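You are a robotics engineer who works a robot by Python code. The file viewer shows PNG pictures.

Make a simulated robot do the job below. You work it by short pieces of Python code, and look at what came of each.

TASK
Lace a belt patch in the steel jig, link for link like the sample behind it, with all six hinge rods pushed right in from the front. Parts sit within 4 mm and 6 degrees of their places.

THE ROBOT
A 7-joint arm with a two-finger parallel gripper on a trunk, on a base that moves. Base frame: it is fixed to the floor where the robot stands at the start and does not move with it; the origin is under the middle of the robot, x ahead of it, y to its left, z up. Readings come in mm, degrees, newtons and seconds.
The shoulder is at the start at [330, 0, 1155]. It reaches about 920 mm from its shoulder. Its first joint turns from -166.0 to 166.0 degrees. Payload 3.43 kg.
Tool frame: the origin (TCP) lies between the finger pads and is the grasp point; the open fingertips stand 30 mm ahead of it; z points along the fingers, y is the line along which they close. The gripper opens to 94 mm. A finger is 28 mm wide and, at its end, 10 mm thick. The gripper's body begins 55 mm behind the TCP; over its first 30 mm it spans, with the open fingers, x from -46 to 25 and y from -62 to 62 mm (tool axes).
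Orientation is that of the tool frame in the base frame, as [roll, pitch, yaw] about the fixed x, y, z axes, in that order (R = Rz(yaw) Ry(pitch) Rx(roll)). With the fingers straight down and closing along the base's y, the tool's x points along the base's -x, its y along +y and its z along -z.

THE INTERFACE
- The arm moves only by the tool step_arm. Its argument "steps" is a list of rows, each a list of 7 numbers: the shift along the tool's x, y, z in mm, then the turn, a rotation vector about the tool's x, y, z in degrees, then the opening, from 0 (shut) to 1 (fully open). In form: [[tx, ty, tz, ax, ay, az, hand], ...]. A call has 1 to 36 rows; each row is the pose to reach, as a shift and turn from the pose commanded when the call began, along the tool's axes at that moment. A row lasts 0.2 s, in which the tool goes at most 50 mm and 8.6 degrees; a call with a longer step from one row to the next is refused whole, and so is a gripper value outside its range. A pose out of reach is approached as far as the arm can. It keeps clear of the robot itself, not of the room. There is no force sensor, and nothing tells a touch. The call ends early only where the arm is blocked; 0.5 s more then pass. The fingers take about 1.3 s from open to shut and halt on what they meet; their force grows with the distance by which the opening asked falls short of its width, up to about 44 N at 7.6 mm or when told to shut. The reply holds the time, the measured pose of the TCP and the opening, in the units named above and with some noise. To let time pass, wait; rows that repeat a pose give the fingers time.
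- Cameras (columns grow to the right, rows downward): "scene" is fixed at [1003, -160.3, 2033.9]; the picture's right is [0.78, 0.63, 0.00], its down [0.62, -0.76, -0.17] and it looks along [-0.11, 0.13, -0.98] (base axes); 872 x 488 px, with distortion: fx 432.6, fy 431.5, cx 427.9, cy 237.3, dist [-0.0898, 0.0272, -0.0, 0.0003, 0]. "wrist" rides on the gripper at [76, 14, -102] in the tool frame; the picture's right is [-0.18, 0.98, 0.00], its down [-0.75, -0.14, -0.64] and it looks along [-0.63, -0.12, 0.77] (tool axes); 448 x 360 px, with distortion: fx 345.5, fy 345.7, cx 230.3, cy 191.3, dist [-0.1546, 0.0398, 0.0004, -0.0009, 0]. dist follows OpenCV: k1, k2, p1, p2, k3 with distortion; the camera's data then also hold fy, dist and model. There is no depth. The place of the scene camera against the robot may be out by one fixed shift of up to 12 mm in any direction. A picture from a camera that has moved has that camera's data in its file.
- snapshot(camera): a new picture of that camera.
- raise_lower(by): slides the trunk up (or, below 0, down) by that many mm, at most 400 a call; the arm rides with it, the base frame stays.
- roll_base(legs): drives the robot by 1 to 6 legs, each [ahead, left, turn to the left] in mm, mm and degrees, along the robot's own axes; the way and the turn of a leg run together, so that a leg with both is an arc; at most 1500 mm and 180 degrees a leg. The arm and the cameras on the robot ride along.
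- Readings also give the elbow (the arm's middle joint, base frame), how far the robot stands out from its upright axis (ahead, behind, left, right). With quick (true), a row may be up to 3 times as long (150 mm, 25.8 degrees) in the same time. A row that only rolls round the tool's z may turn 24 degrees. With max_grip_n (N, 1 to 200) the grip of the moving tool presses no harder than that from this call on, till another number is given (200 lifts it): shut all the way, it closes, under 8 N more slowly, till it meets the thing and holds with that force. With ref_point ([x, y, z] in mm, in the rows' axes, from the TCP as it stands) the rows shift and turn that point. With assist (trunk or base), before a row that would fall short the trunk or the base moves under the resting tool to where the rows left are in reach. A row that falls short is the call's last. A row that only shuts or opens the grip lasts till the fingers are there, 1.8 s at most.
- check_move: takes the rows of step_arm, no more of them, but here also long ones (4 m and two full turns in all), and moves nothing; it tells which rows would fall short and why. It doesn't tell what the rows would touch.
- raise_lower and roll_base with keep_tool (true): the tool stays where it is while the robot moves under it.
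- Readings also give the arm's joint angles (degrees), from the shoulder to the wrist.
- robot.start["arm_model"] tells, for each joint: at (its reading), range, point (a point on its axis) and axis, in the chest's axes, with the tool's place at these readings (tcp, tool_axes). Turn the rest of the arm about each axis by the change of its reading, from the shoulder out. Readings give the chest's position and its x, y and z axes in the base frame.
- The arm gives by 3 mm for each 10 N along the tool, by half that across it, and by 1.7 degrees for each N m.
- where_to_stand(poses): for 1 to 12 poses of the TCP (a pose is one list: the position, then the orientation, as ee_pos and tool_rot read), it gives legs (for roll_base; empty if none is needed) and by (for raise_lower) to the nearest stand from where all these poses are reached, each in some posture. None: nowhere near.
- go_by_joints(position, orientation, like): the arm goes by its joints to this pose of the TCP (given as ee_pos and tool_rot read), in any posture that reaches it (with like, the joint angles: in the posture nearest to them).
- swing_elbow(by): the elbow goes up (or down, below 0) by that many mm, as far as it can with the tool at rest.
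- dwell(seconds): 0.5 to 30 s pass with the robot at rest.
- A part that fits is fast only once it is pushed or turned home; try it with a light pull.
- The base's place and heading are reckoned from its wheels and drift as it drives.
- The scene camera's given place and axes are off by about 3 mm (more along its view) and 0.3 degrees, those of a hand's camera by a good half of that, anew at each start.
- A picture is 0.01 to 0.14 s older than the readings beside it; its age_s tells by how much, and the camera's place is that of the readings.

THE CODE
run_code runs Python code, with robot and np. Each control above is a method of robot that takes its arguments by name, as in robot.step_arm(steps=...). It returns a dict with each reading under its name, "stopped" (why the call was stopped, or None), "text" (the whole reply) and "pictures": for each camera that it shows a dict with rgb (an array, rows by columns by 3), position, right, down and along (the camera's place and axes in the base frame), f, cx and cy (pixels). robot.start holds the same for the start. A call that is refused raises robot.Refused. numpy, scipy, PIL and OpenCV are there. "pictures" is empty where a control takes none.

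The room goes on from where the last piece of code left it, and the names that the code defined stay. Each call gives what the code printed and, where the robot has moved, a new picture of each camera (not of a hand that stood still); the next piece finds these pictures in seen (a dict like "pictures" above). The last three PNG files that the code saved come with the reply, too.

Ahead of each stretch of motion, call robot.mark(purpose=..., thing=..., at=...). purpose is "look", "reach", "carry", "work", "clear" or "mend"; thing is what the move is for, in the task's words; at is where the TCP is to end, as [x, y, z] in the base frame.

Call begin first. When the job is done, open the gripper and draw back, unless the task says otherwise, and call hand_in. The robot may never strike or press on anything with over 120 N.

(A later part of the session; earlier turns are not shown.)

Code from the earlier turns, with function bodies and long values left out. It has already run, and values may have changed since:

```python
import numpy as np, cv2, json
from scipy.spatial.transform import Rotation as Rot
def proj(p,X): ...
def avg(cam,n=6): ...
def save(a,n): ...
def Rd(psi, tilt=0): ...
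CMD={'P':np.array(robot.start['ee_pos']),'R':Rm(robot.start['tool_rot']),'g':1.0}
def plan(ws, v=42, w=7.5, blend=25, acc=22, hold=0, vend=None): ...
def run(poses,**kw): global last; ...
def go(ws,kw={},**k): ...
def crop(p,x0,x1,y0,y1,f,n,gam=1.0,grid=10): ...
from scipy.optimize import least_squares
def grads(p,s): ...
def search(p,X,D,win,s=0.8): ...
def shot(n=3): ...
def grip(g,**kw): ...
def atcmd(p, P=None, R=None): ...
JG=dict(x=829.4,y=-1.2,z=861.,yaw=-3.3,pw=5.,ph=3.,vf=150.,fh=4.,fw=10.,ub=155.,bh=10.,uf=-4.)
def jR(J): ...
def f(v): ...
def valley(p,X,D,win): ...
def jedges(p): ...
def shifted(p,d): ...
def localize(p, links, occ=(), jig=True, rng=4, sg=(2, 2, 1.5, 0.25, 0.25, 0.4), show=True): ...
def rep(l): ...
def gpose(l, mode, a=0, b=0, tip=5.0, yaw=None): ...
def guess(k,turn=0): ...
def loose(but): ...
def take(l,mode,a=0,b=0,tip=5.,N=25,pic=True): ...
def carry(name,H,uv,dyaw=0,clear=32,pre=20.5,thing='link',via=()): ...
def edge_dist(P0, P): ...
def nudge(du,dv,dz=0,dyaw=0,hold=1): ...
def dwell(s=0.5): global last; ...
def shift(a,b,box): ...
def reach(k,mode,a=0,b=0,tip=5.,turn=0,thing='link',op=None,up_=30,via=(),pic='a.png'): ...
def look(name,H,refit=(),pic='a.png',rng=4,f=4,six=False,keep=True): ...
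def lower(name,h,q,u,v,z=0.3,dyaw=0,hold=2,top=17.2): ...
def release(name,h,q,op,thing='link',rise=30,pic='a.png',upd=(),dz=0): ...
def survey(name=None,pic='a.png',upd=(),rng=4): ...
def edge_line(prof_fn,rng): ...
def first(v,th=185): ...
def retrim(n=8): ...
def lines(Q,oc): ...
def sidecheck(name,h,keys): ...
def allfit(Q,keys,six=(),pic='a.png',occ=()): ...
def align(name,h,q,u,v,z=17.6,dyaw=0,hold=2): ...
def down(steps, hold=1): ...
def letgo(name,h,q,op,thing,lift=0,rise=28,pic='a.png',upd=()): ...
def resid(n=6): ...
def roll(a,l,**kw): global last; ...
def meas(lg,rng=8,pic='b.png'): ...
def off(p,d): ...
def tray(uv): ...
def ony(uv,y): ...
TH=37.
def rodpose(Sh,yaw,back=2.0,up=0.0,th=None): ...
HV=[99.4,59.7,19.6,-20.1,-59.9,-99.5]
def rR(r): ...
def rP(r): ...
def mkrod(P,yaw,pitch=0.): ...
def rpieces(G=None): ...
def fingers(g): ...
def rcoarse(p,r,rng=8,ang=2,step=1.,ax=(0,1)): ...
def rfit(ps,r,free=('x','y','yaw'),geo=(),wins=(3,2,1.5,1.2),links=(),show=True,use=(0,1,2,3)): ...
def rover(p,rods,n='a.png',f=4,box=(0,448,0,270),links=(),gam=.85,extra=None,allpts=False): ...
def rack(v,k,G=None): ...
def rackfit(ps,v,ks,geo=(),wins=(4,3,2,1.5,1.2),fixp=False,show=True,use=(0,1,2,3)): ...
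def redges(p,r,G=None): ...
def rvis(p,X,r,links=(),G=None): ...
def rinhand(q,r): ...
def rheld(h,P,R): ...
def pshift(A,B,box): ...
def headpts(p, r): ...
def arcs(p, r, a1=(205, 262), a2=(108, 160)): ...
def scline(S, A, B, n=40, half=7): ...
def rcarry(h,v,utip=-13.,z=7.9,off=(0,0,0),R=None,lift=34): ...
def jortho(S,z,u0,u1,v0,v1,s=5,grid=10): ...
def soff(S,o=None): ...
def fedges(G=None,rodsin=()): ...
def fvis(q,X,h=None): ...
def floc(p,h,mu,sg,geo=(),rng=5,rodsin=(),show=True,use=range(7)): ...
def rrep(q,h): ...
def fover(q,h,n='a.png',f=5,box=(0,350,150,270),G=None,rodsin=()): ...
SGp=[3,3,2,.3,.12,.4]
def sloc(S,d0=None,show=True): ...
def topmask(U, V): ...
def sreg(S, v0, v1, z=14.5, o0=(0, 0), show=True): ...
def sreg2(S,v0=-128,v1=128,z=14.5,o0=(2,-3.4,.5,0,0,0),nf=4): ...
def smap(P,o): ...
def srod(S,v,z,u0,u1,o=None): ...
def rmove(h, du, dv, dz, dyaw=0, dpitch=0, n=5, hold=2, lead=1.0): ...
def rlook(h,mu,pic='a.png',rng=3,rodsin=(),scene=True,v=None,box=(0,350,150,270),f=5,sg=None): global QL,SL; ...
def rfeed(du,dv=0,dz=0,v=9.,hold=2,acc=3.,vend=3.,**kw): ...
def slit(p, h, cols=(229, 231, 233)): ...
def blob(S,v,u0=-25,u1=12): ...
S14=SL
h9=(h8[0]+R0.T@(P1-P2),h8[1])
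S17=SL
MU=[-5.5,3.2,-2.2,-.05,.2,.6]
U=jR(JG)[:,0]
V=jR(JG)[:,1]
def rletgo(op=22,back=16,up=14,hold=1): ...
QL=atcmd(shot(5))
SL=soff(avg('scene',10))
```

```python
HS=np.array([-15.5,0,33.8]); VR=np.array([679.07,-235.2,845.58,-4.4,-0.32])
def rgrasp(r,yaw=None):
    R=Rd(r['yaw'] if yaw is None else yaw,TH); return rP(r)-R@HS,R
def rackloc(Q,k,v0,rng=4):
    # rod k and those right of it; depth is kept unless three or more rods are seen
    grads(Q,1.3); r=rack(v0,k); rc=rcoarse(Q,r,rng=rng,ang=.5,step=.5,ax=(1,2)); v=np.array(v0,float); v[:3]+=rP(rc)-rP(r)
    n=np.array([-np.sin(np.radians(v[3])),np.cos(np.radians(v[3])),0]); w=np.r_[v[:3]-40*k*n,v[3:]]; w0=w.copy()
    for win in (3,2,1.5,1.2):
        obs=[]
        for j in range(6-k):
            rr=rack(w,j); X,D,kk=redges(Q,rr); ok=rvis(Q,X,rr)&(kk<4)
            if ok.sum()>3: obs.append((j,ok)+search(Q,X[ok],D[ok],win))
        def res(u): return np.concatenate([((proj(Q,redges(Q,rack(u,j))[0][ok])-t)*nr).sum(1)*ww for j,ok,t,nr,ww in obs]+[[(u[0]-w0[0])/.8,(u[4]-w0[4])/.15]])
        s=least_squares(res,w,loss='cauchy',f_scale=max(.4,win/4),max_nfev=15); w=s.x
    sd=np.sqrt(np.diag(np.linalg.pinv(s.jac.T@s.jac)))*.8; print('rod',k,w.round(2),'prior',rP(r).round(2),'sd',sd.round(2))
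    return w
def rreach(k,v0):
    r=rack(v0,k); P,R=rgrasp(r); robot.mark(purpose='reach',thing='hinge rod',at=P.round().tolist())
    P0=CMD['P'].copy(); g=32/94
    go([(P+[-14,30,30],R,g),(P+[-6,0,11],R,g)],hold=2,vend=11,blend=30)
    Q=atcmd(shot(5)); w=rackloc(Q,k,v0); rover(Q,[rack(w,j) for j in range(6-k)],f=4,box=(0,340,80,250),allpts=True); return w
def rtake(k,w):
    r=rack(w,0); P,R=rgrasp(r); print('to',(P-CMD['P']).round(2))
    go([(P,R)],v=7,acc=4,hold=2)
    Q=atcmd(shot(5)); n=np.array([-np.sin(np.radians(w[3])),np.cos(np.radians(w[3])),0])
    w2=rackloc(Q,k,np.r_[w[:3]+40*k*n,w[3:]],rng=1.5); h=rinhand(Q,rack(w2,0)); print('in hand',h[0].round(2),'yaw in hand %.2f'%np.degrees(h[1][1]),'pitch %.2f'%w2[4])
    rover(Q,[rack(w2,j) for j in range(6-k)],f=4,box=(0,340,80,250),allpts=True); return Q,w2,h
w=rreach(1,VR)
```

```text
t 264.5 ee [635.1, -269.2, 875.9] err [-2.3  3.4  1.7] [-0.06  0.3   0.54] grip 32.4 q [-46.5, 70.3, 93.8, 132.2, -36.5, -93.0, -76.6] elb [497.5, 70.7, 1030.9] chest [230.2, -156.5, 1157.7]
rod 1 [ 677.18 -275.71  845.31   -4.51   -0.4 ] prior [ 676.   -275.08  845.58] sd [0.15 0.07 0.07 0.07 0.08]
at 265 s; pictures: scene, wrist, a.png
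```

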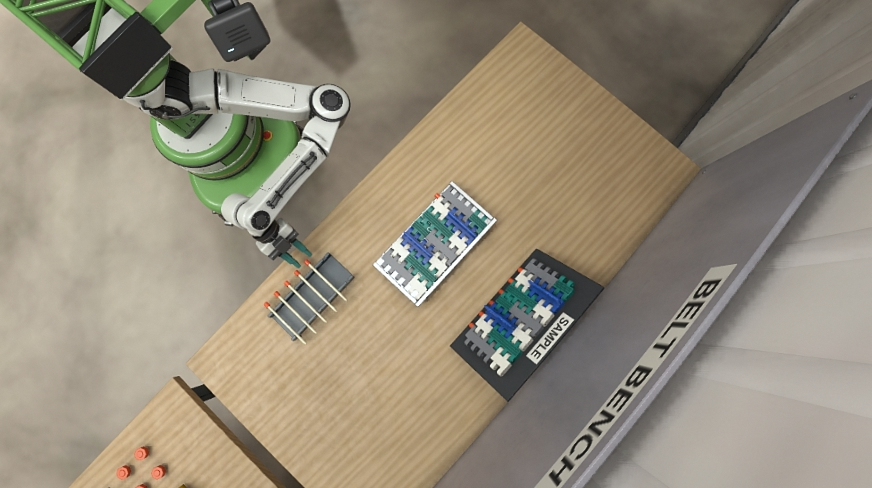

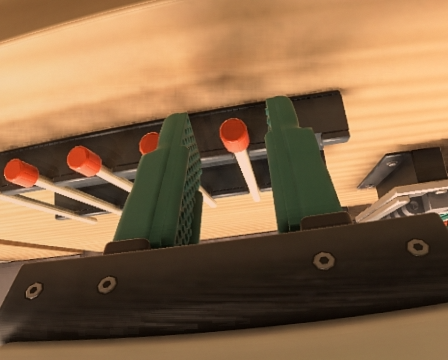

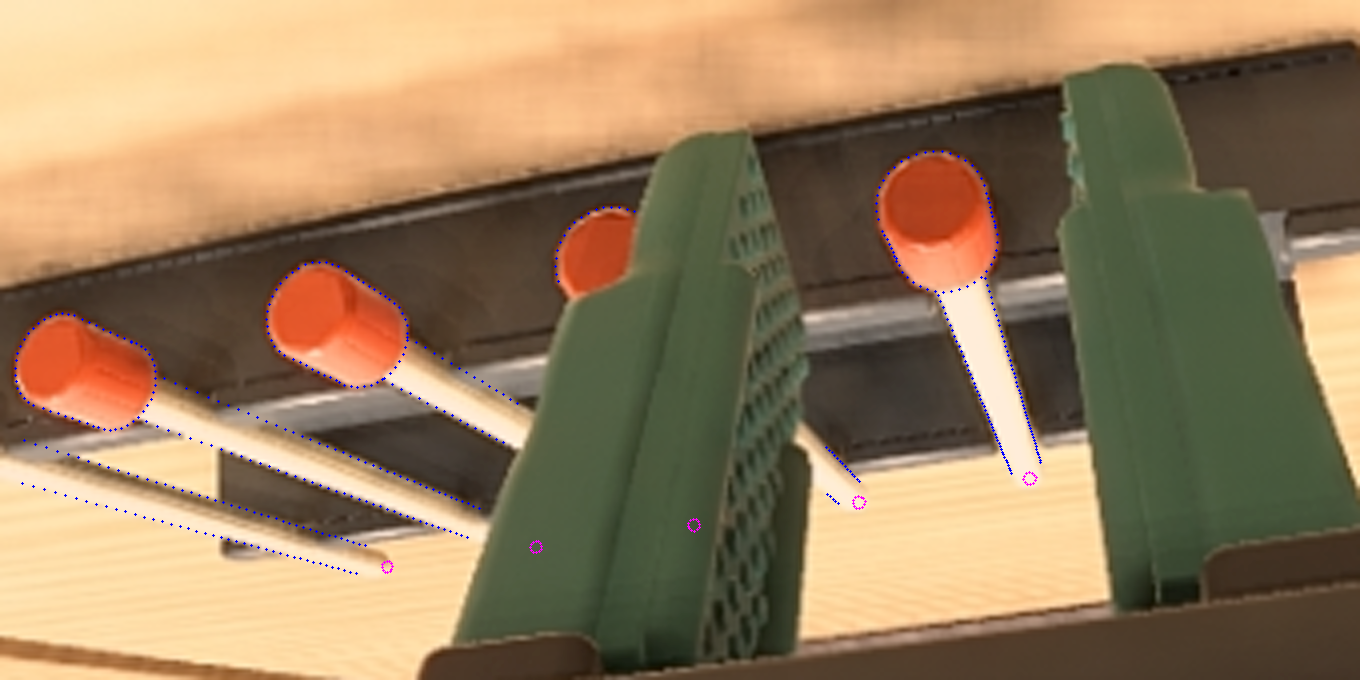

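```python
Qo,w2_,ho=rtake(1,w)
def rclose(ho):
    grip(0.,max_grip_n=44); Qc=atcmd(shot(5))
    return Qc,(ho[0]*[1,0,1]+CMD['R'].T@[0,0,.2],ho[1])
if abs(ho[0][1])<1.2 and 33.0<ho[0][2]<35.0 and -17<ho[0][0]<-14:
    Qc,hc=rclose(ho); print('bg',pshift(Qo,Qc,(45,110,150,205))); crop(Qc,195,275,100,200,8,'b.png',0.8,10)
```

```text
to [  7.18  -0.57 -11.27]
t 265.8 ee [640.4, -270.6, 864.2] err [-4.2  2.5  1.2] [-0.07  0.21  0.65] grip 32.4 q [-46.5, 70.1, 95.5, 130.4, -35.3, -90.8, -76.5] elb [499.6, 68.6, 1026.9] chest [230.2, -156.5, 1157.9]
rod 1 [ 677.18 -275.95  846.08   -4.59   -0.41] prior [ 677.18 -275.71  845.31] sd [0.17 0.08 0.07 0.07 0.07]
in hand [-15.98  -0.24  33.2 ] yaw in hand -0.09 pitch -0.41
t 266.8 ee [640.5, -270.6, 864.2] err [-4.1  2.5  1.2] [0.04 0.5  0.51] grip 11.0 q [-46.7, 70.2, 95.6, 130.3, -35.4, -90.6, -76.2] elb [496.3, 72.3, 1029.4] chest [230.2, -156.5, 1157.9]
bg [0.54 0.19 1.  ]
at 267 s; pictures: scene, wrist, a.png, b.png
```

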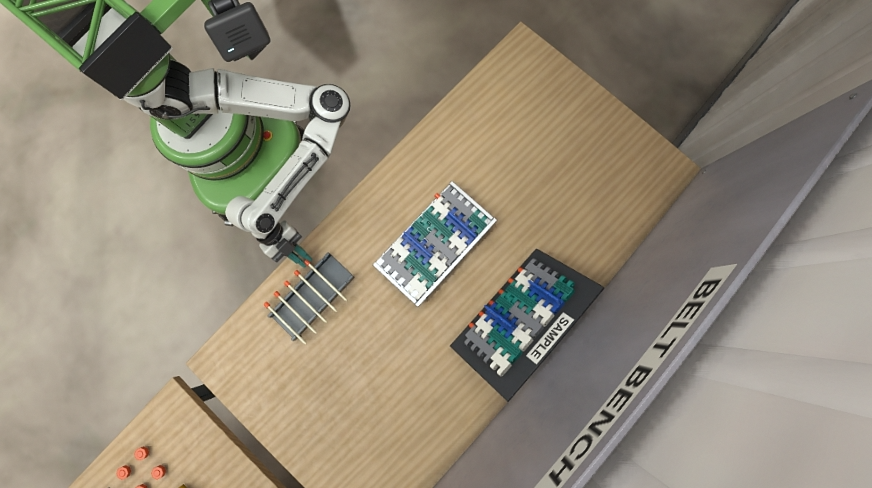

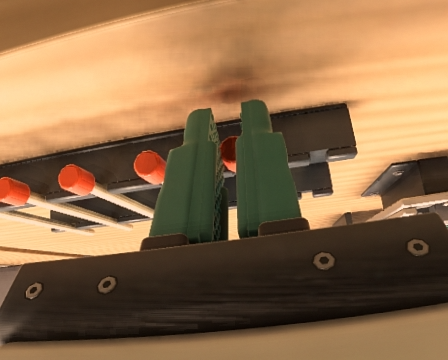

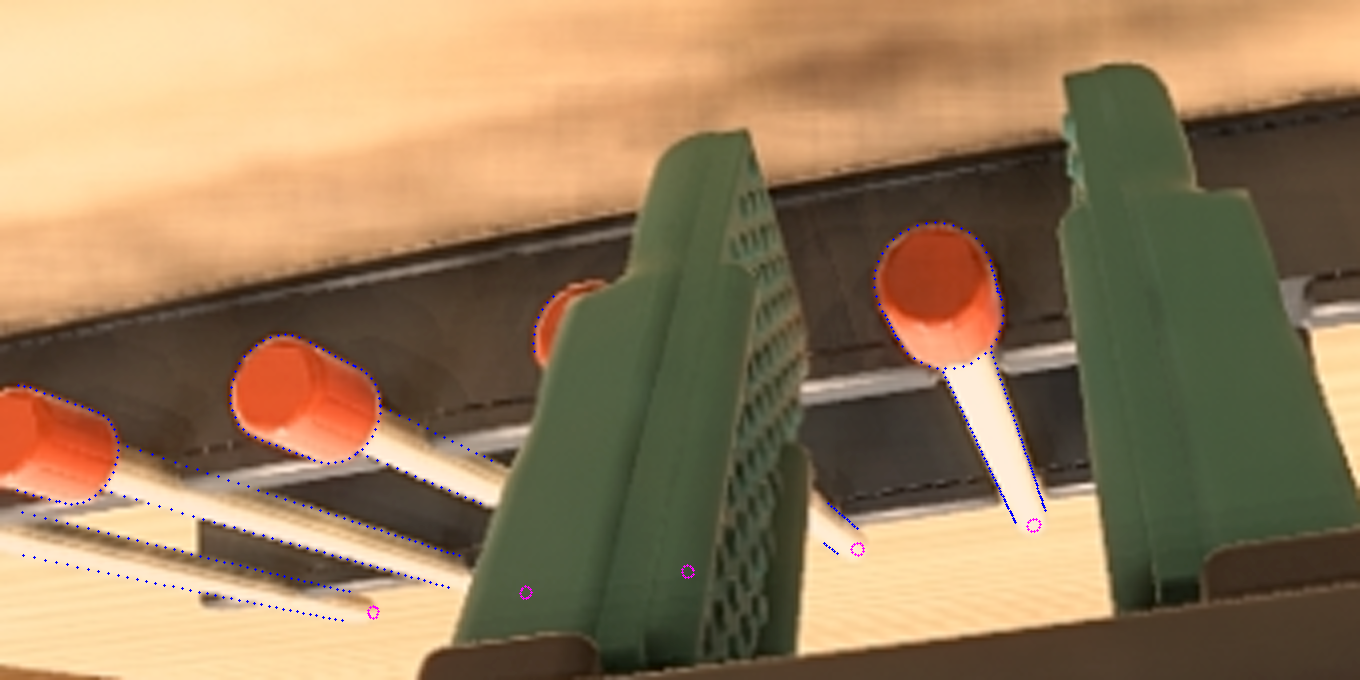

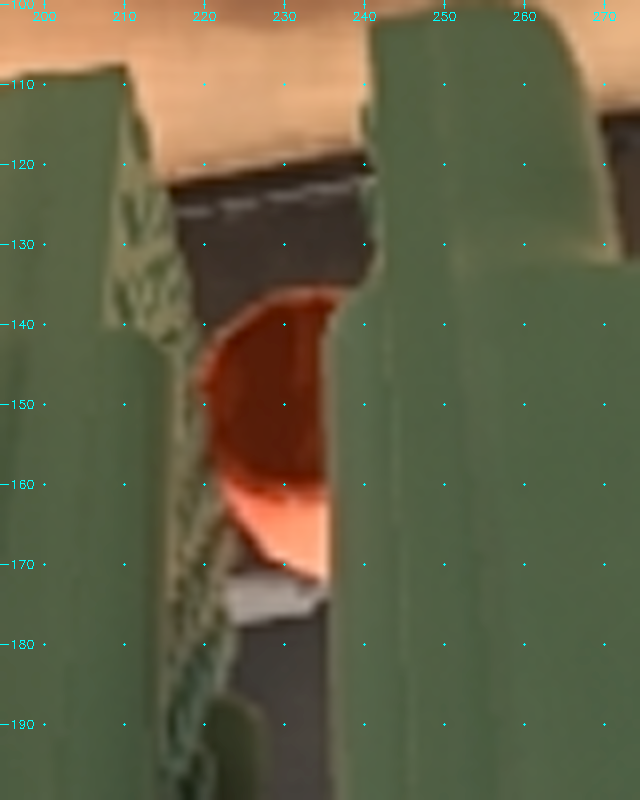

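```python
def rR_for(h,yaw,pitch=-0.32):
    r=rheld(h,CMD['P'],CMD['R']); return Rot.from_euler('z',yaw-r['yaw'],degrees=True).as_matrix()@Rot.from_rotvec(np.radians(pitch-r['pitch'])*V).as_matrix()@CMD['R']
DOFF=np.array([-4.6,2.9,-1.5])
rcarry(hc,HV[1],utip=-6,off=DOFF,R=rR_for(hc,-3.85,-0.35))
MU=list(DOFF)+[-.15,.35,.15]
q,d=rlook(hc,MU,rodsin=(1,),box=(0,448,130,270),f=4)
print('head',pshift(Qc,QL,(223,235,152,170)))
crop(QL,195,275,100,200,8,'b.png',0.8,10)
```

```text
t 269.7 ee [645.8, 69.3, 887.6] err [-5.2  2.8  0. ] [0.02 0.24 0.56] grip 11.0 q [-95.3, 87.0, 101.8, 115.5, -67.4, -46.5, -25.0] elb [234.3, 215.6, 1128.3] chest [230.5, -156.5, 1153.8]
floc [-3.75  4.08 -1.89 -0.04  0.34  0.1 ] {} rms 0.68 n 188 sd [0.63 0.91 0.43 0.07 0.12 0.23]
  shoulder [-153.33   60.97    7.31] tip [-5.33 60.97  7.35]
  scene v at shoulder, tip: [60.64 61.67] sd 0.11
head [-0.09 -0.25  0.98]
at 270 s; pictures: scene, wrist, a.png, b.png
```

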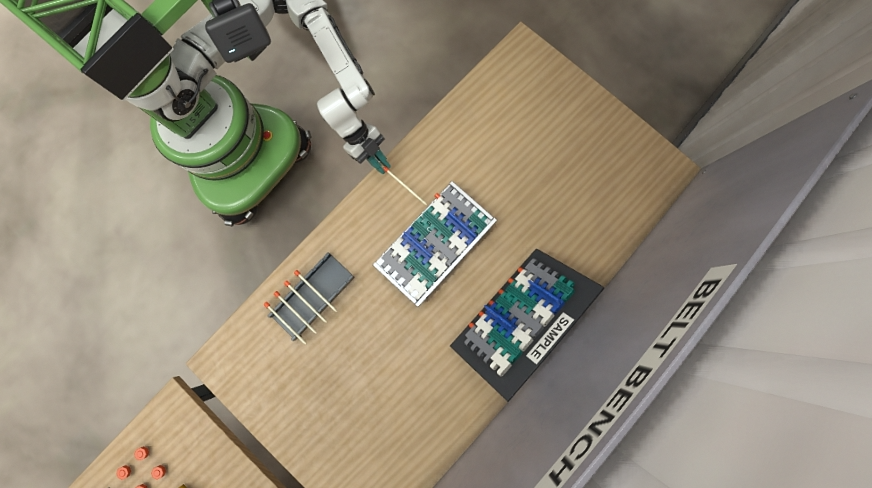

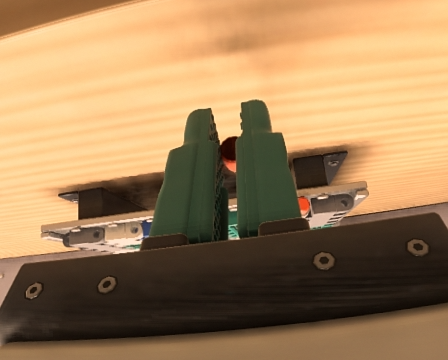

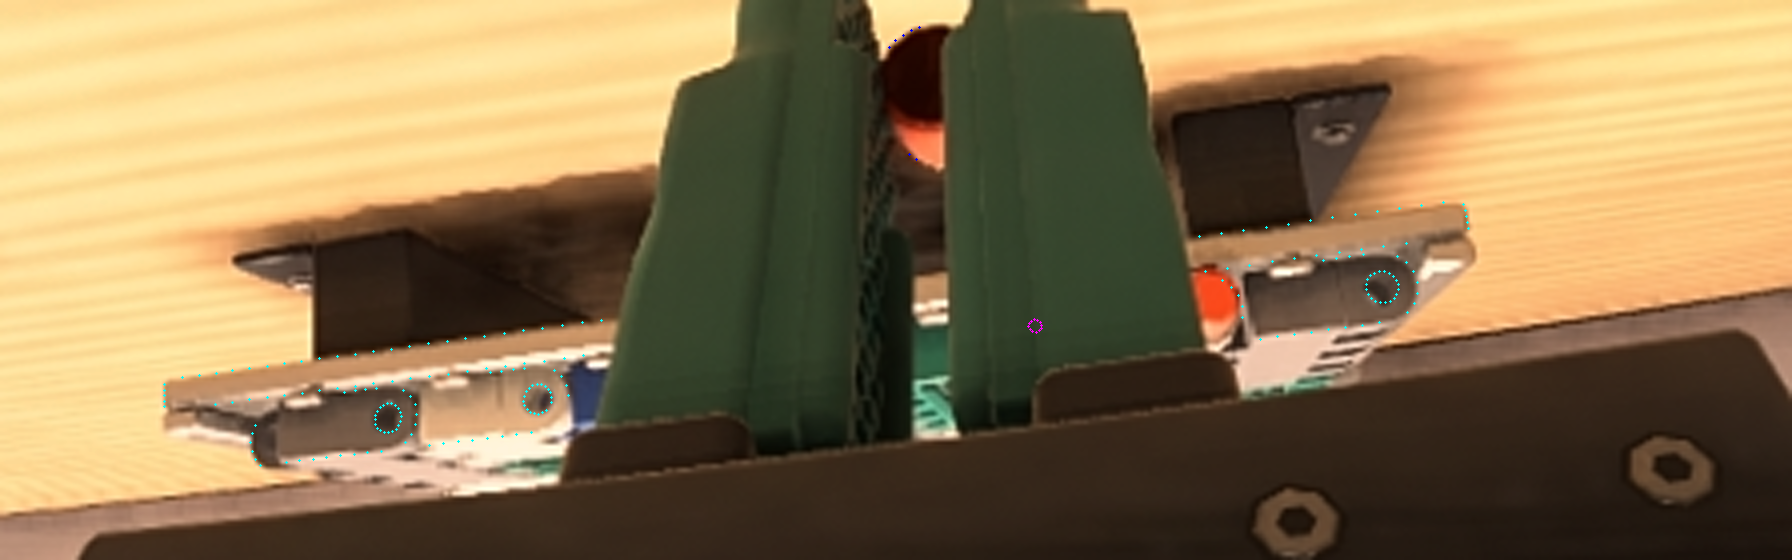

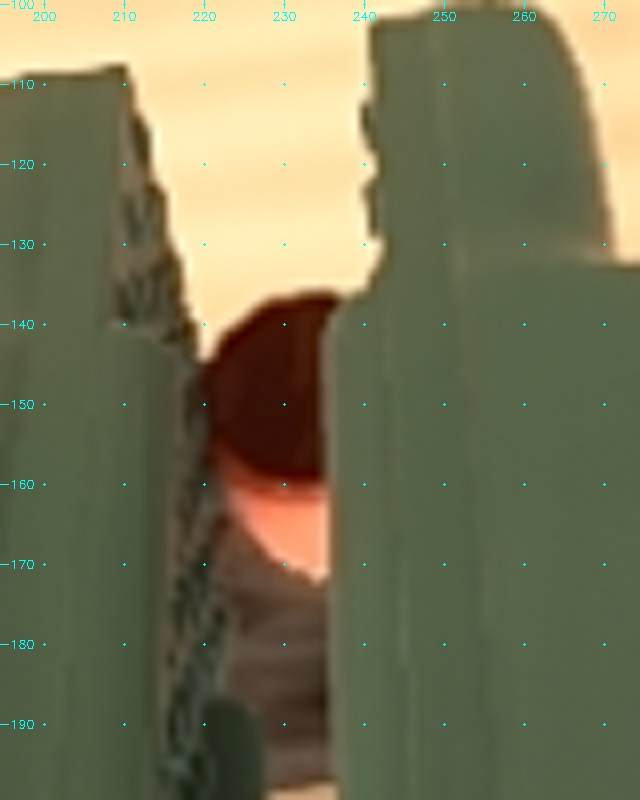

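```python
robot.mark(purpose='work',thing='hinge rod',at=(CMD['P']+158*U).round().tolist())
S20=SL; Q20=QL
rmove(hc,17,-1.15,0.8,dyaw=-0.17,n=6,lead=3.0)
q,d=rlook(hc,MU,rodsin=(1,),box=(0,448,130,270),f=4)
print('head',pshift(Q20,QL,(223,235,140,170)))
save(np.hstack([jortho(S20,12,-40,160,0,130,s=4),jortho(SL,12,-40,160,0,130,s=4)]),'b.png')
```

```text
t 271.4 ee [662.9, 66.9, 889.0] err [-5.   2.5  0.6] [0.02 0.34 0.23] grip 11.0 q [-92.8, 86.7, 101.2, 113.0, -68.3, -46.7, -24.1] elb [250.2, 215.8, 1127.8] chest [230.5, -156.6, 1153.8]
floc [-4.03  3.95 -1.97 -0.06  0.35 -0.16] {} rms 0.62 n 205 sd [0.59 0.88 0.39 0.07 0.12 0.24]
  shoulder [-136.6    59.53    8.03] tip [11.4  58.43  8.06]
  scene v at shoulder, tip: [59.58 59.23] sd 0.08
head [0.33 0.08 0.99]
at 271 s; pictures: scene, wrist, a.png, b.png
```

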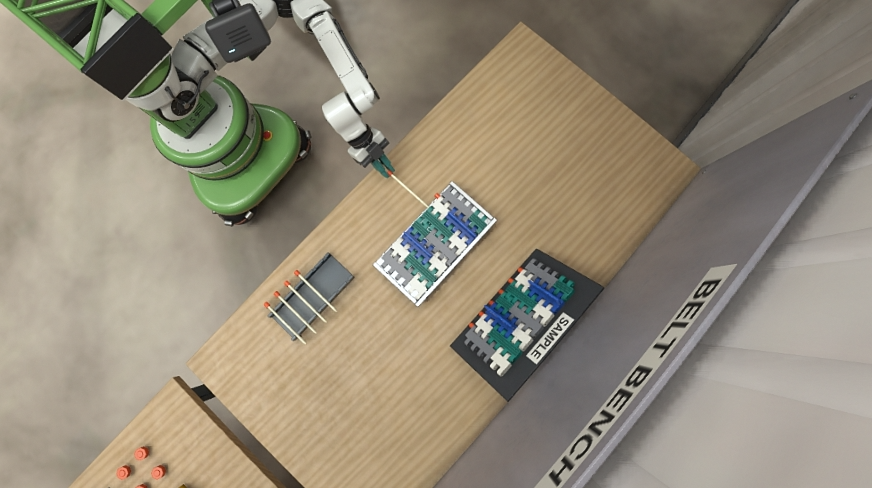

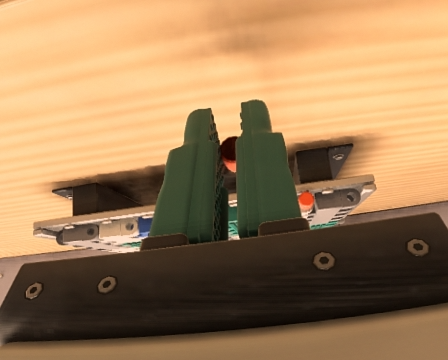

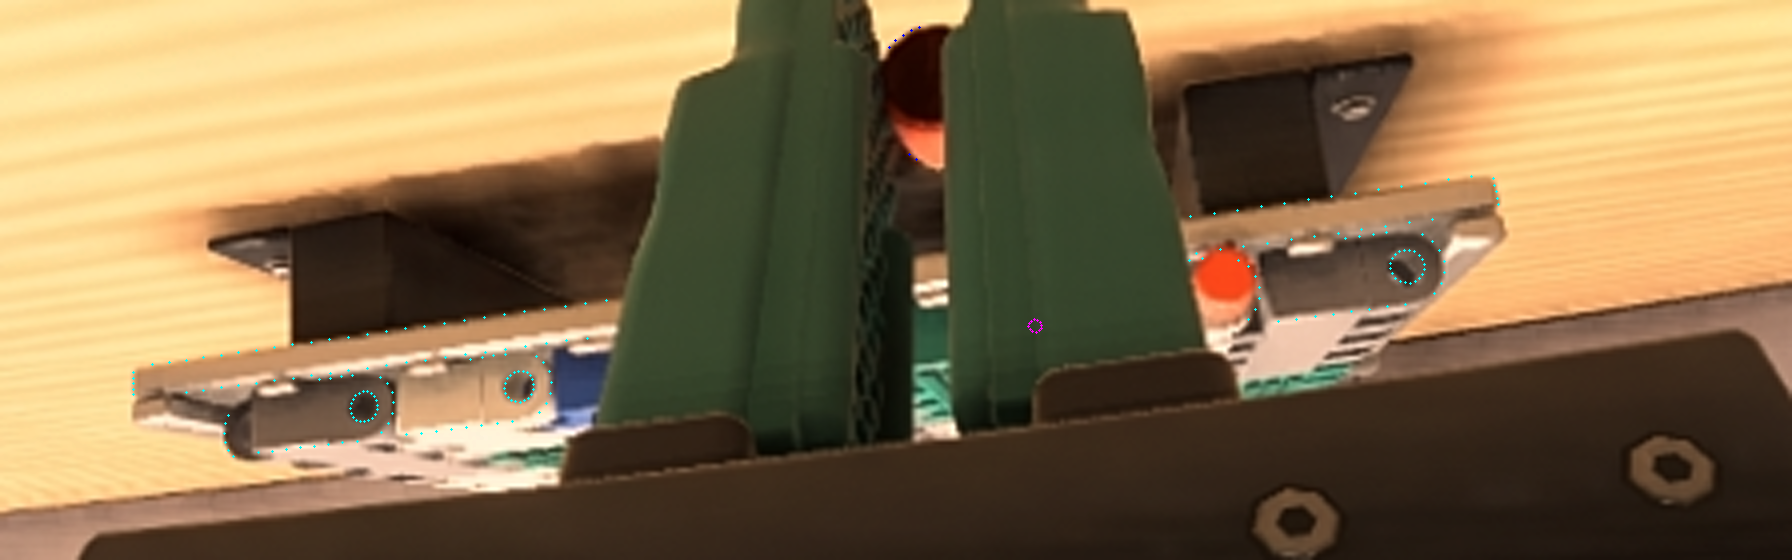

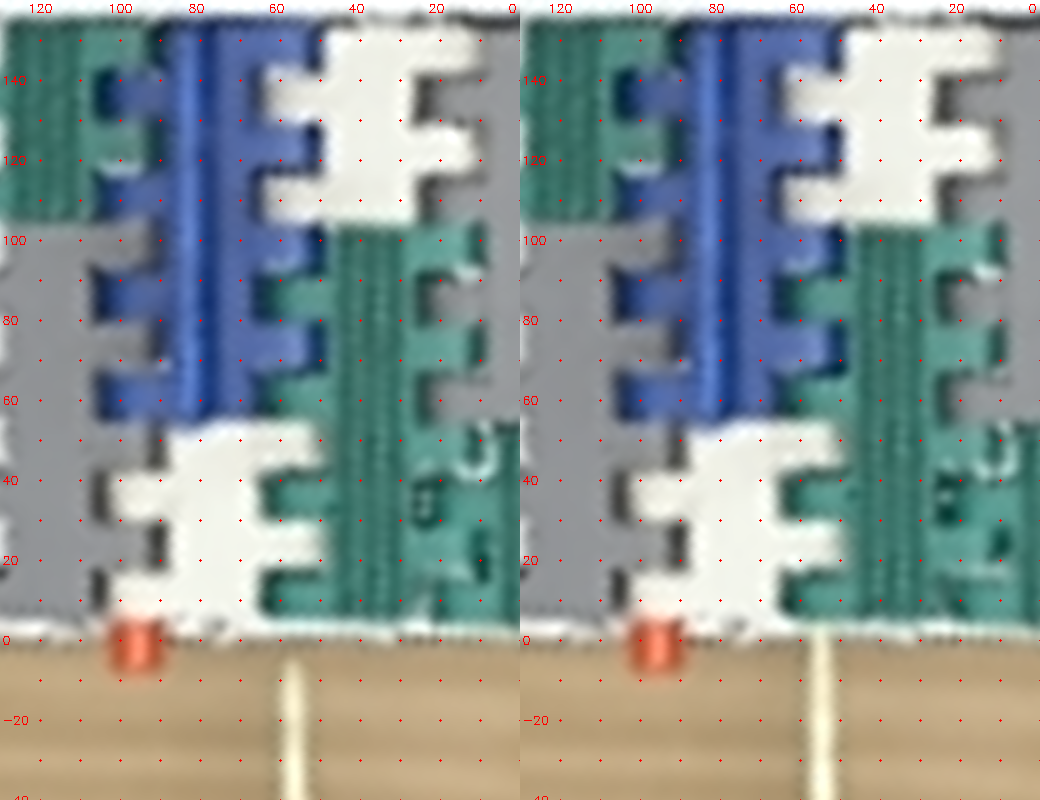

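```python
S21=SL; Q21=QL
rfeed(142,0.1,0.0,v=11,acc=3.5,vend=2.2,max_grip_n=26)
q,d=rlook(hc,[-5.5,3.6,-1.9,-.05,.35,.1],rodsin=(1,2),box=(0,448,60,270),f=4,sg=[3,3,2,.3,.3,.4]); print(blob(SL,59.7))
crop(QL,130,330,100,215,8,'c.png',0.8,10)
save(np.hstack([jortho(S21,12,-40,160,0,130,s=4),jortho(SL,12,-40,160,0,130,s=4)]),'b.png')
```

```text
t 275.4 ee [804.7, 59.5, 889.2] err [-4.9  4.3  0.8] [0.02 0.34 0.23] grip 11.9 q [-72.6, 81.3, 94.9, 87.7, -71.9, -49.3, -16.1] elb [376.4, 179.3, 1098.8] chest [230.2, -155.7, 1158.8]
floc [-5.42  3.38 -2.33 -0.02  0.38  0.51] {} rms 0.63 n 208 sd [0.23 0.32 0.18 0.09 0.29 0.21]
  shoulder [ 4.04 59.36  7.66] tip [152.04  59.98   7.58]
(np.float64(-9.0), np.float64(2.75), np.float64(-3.125))
at 275 s; pictures: scene, wrist, a.png, c.png, b.png
```

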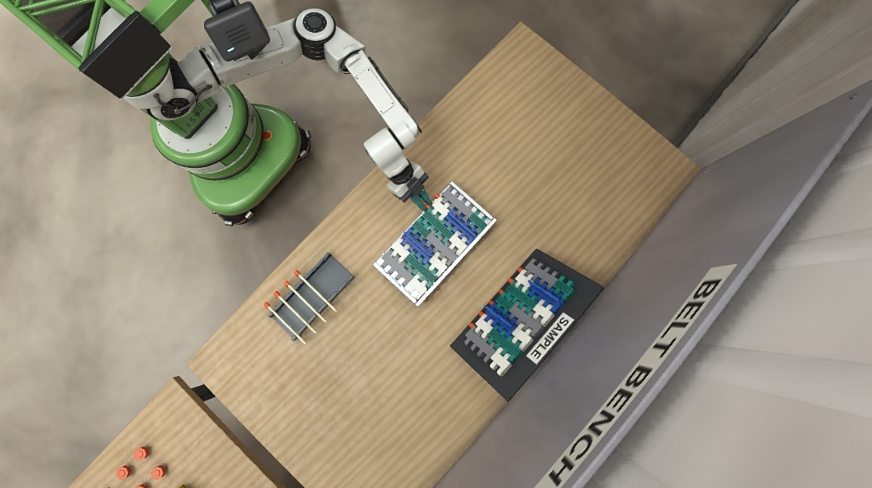

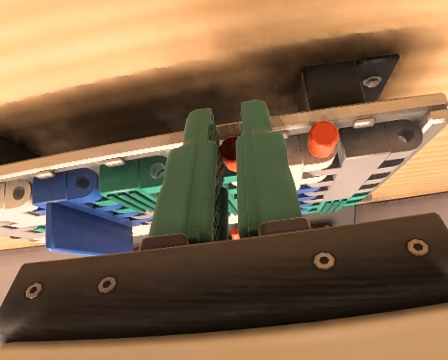

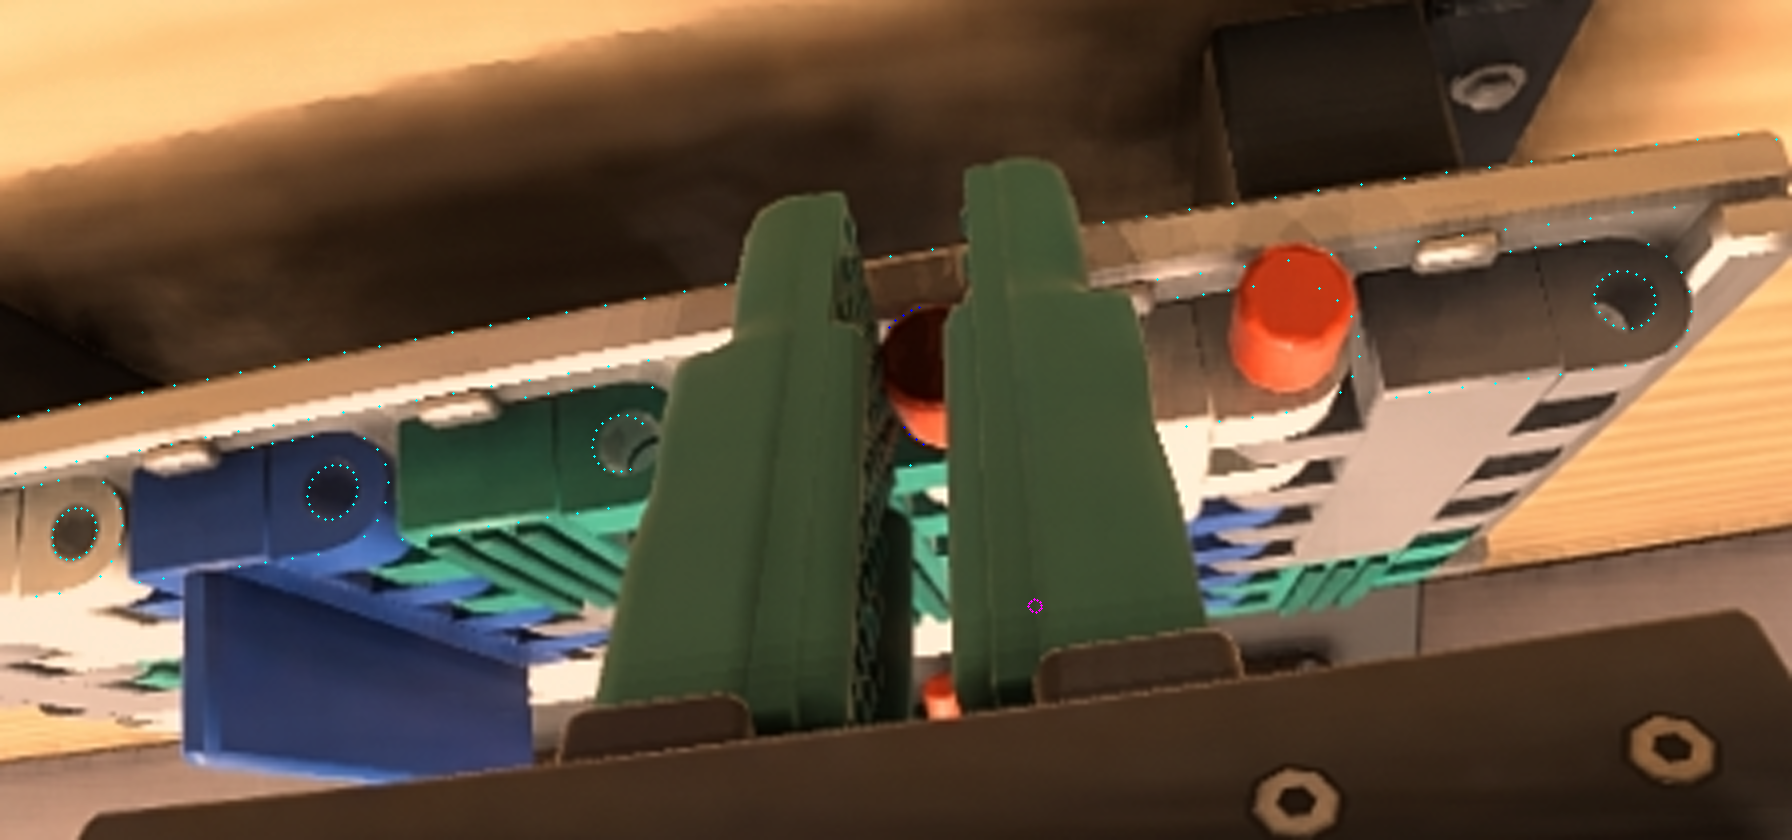

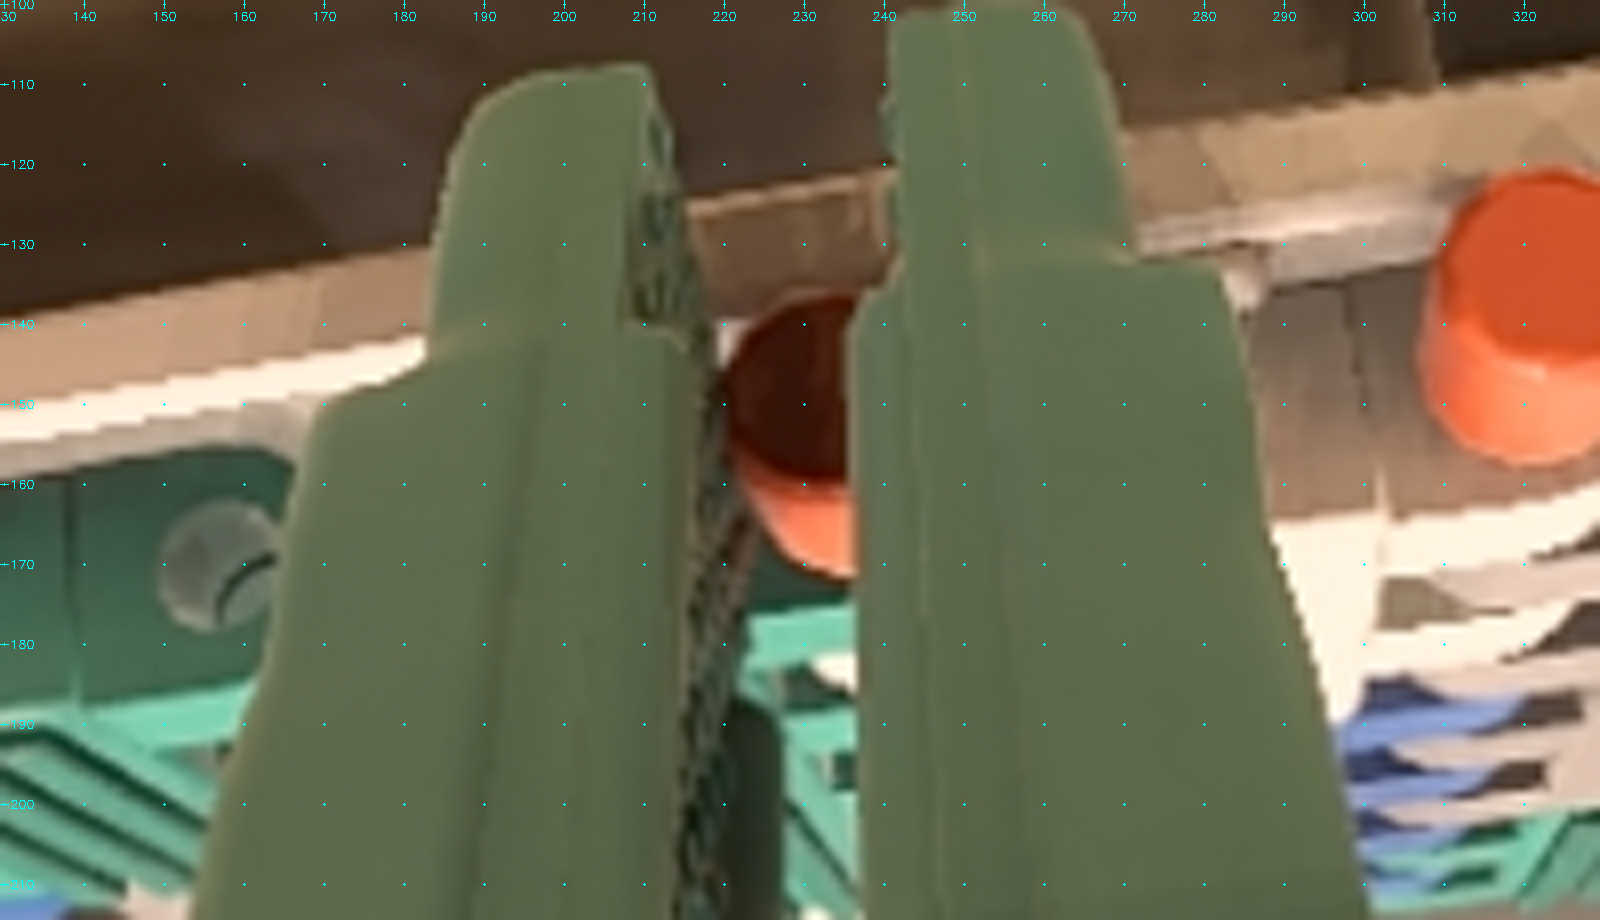

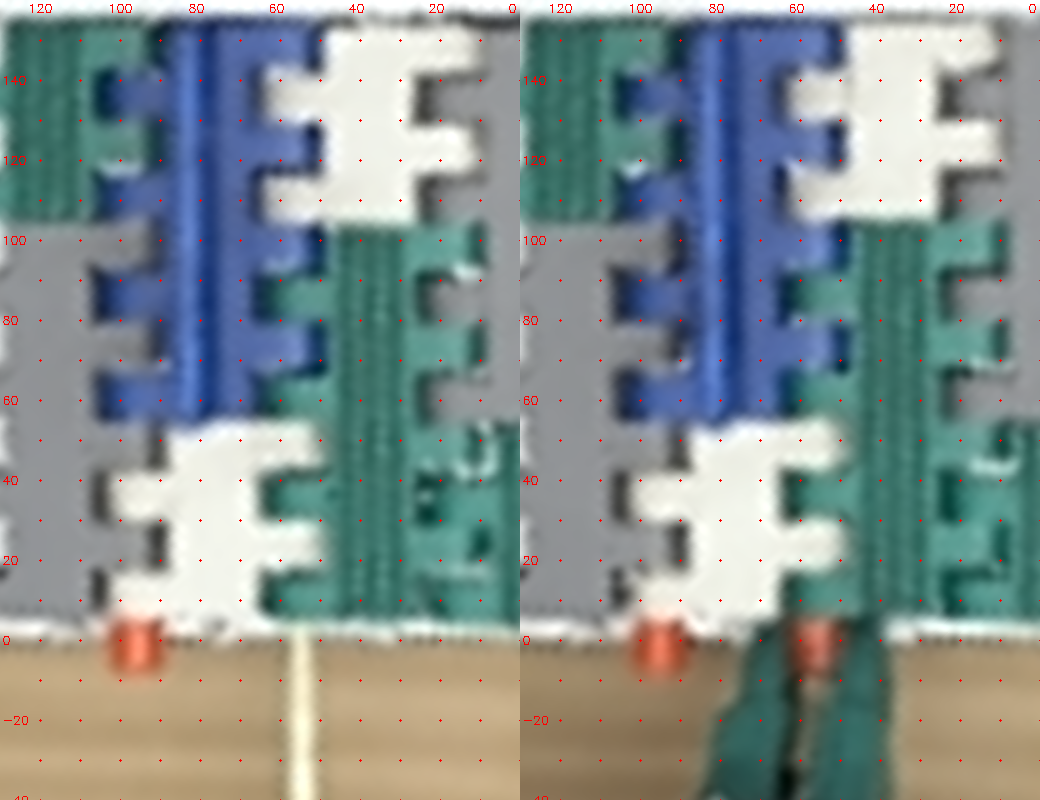

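```python
rletgo(hold=0)
VR=np.array([680.2,-235.95,845.7,-4.55,-0.38])
w=rreach(2,VR)
SL=soff(avg('scene',10)); print(blob(SL,99.8),blob(SL,59.7)); save(jortho(SL,12,-40,160,-165,165,s=4),'b.png')
```

```text
t 277.4 ee [788.8, 60.3, 903.3] err [-4.8  4.1  0.9] [0.02 0.34 0.23] grip 31.4 q [-75.3, 80.4, 91.5, 91.9, -70.7, -53.4, -16.4] elb [359.4, 188.8, 1092.2] chest [231.5, -156.8, 1155.4]
t 280.4 ee [631.9, -310.3, 873.6] err [-3.3  2.8 -0.8] [-0.12  0.51  0.23] grip 31.4 q [-38.7, 69.2, 92.4, 129.8, -35.6, -96.6, -79.8] elb [525.3, 32.6, 1022.6] chest [231.2, -155.8, 1156.5]
rod 2 [ 674.95 -315.66  846.45   -4.25   -0.61] prior [ 673.85 -315.7   845.7 ] sd [0.18 0.08 0.08 0.08 0.12]
(np.float64(-10.5), np.float64(3.75), np.float64(-3.375)) (np.float64(-11.25), np.float64(2.5), np.float64(-4.375))
at 280 s; pictures: scene, wrist, a.png, b.png
```

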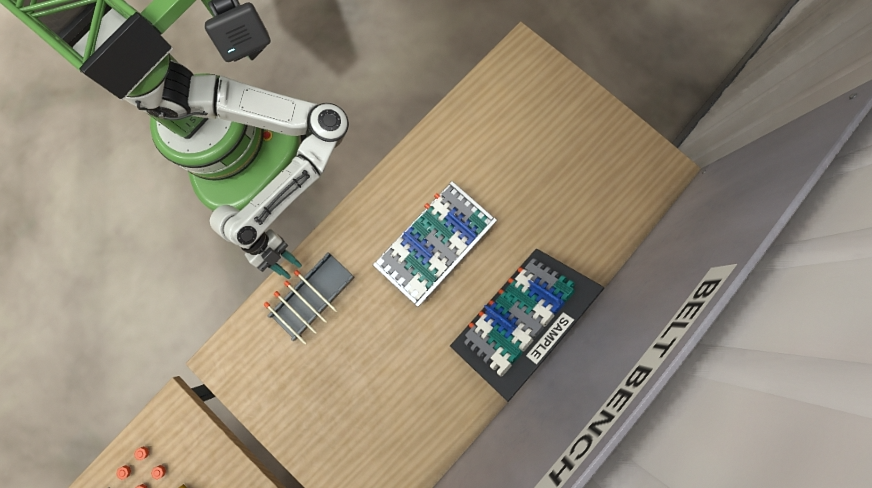

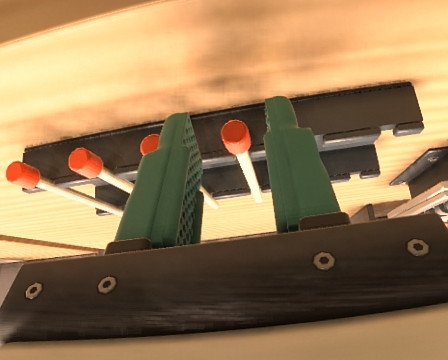

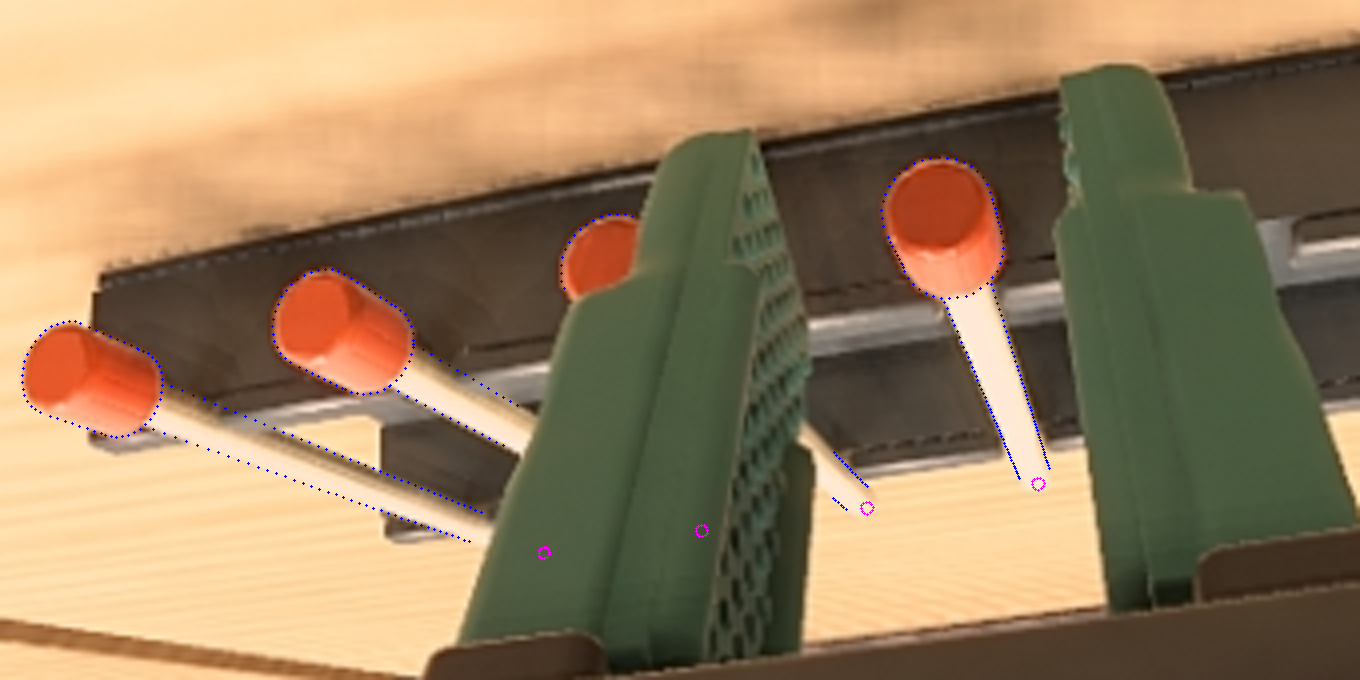

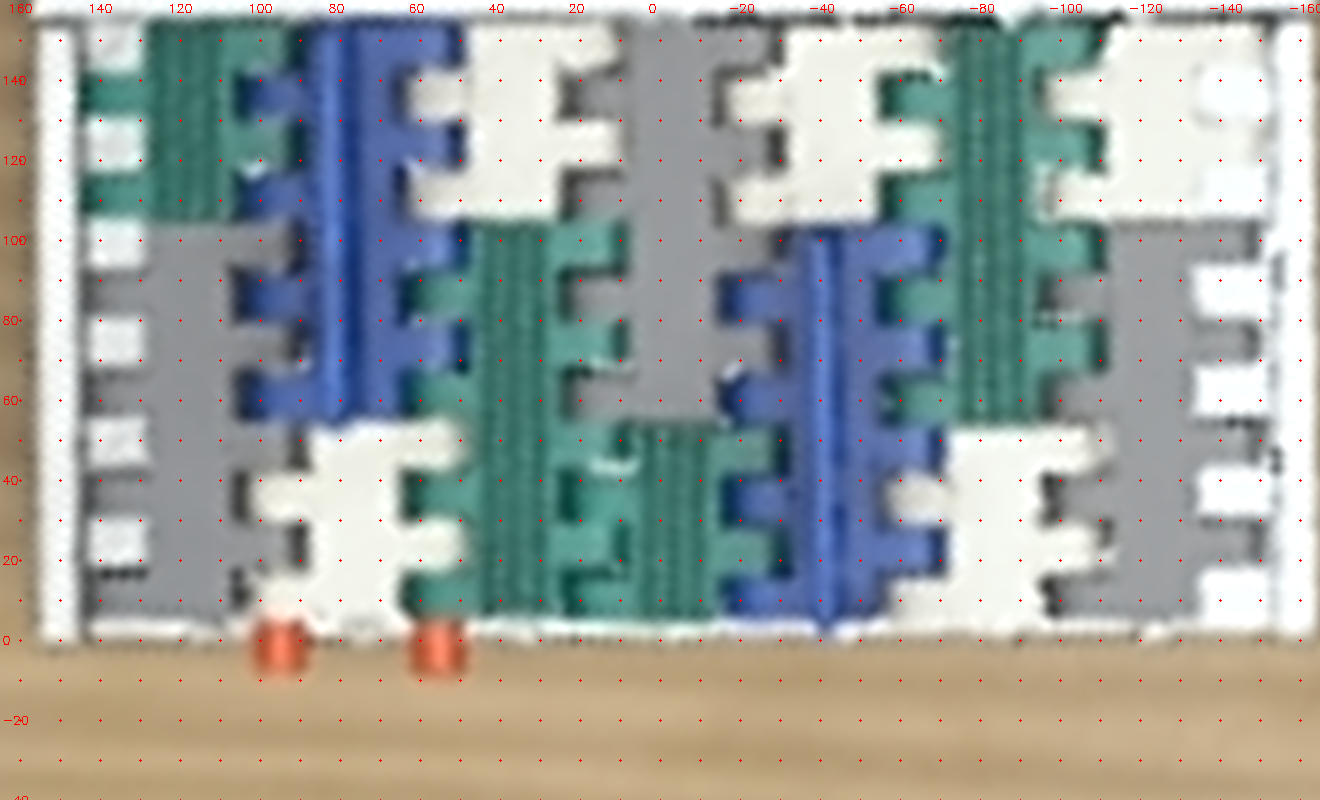

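```python
import inspect
k=2
Qo,w2_,ho=rtake(k,w)
ok=abs(ho[0][1])<1.2 and 33.0<ho[0][2]<35.0 and -17<ho[0][0]<-14
print(ok)
if ok:
    Qc,hc=rclose(ho); print(hc)
```

```text
to [  7.09  -0.14 -10.25]
t 281.8 ee [640.7, -312.6, 865.2] err [-1.6  0.6  1.1] [0.03 0.4  0.65] grip 31.4 q [-38.6, 69.2, 93.5, 127.9, -34.8, -94.8, -79.8] elb [525.2, 30.2, 1022.9] chest [231.2, -155.8, 1156.8]
rod 2 [ 673.6  -315.22  845.63   -4.47   -0.5 ] prior [ 674.95 -315.66  846.45] sd [0.17 0.08 0.07 0.08 0.1 ]
in hand [-13.91   0.34  33.62] yaw in hand -0.22 pitch -0.50
False
at 282 s; pictures: scene, wrist, a.png
```

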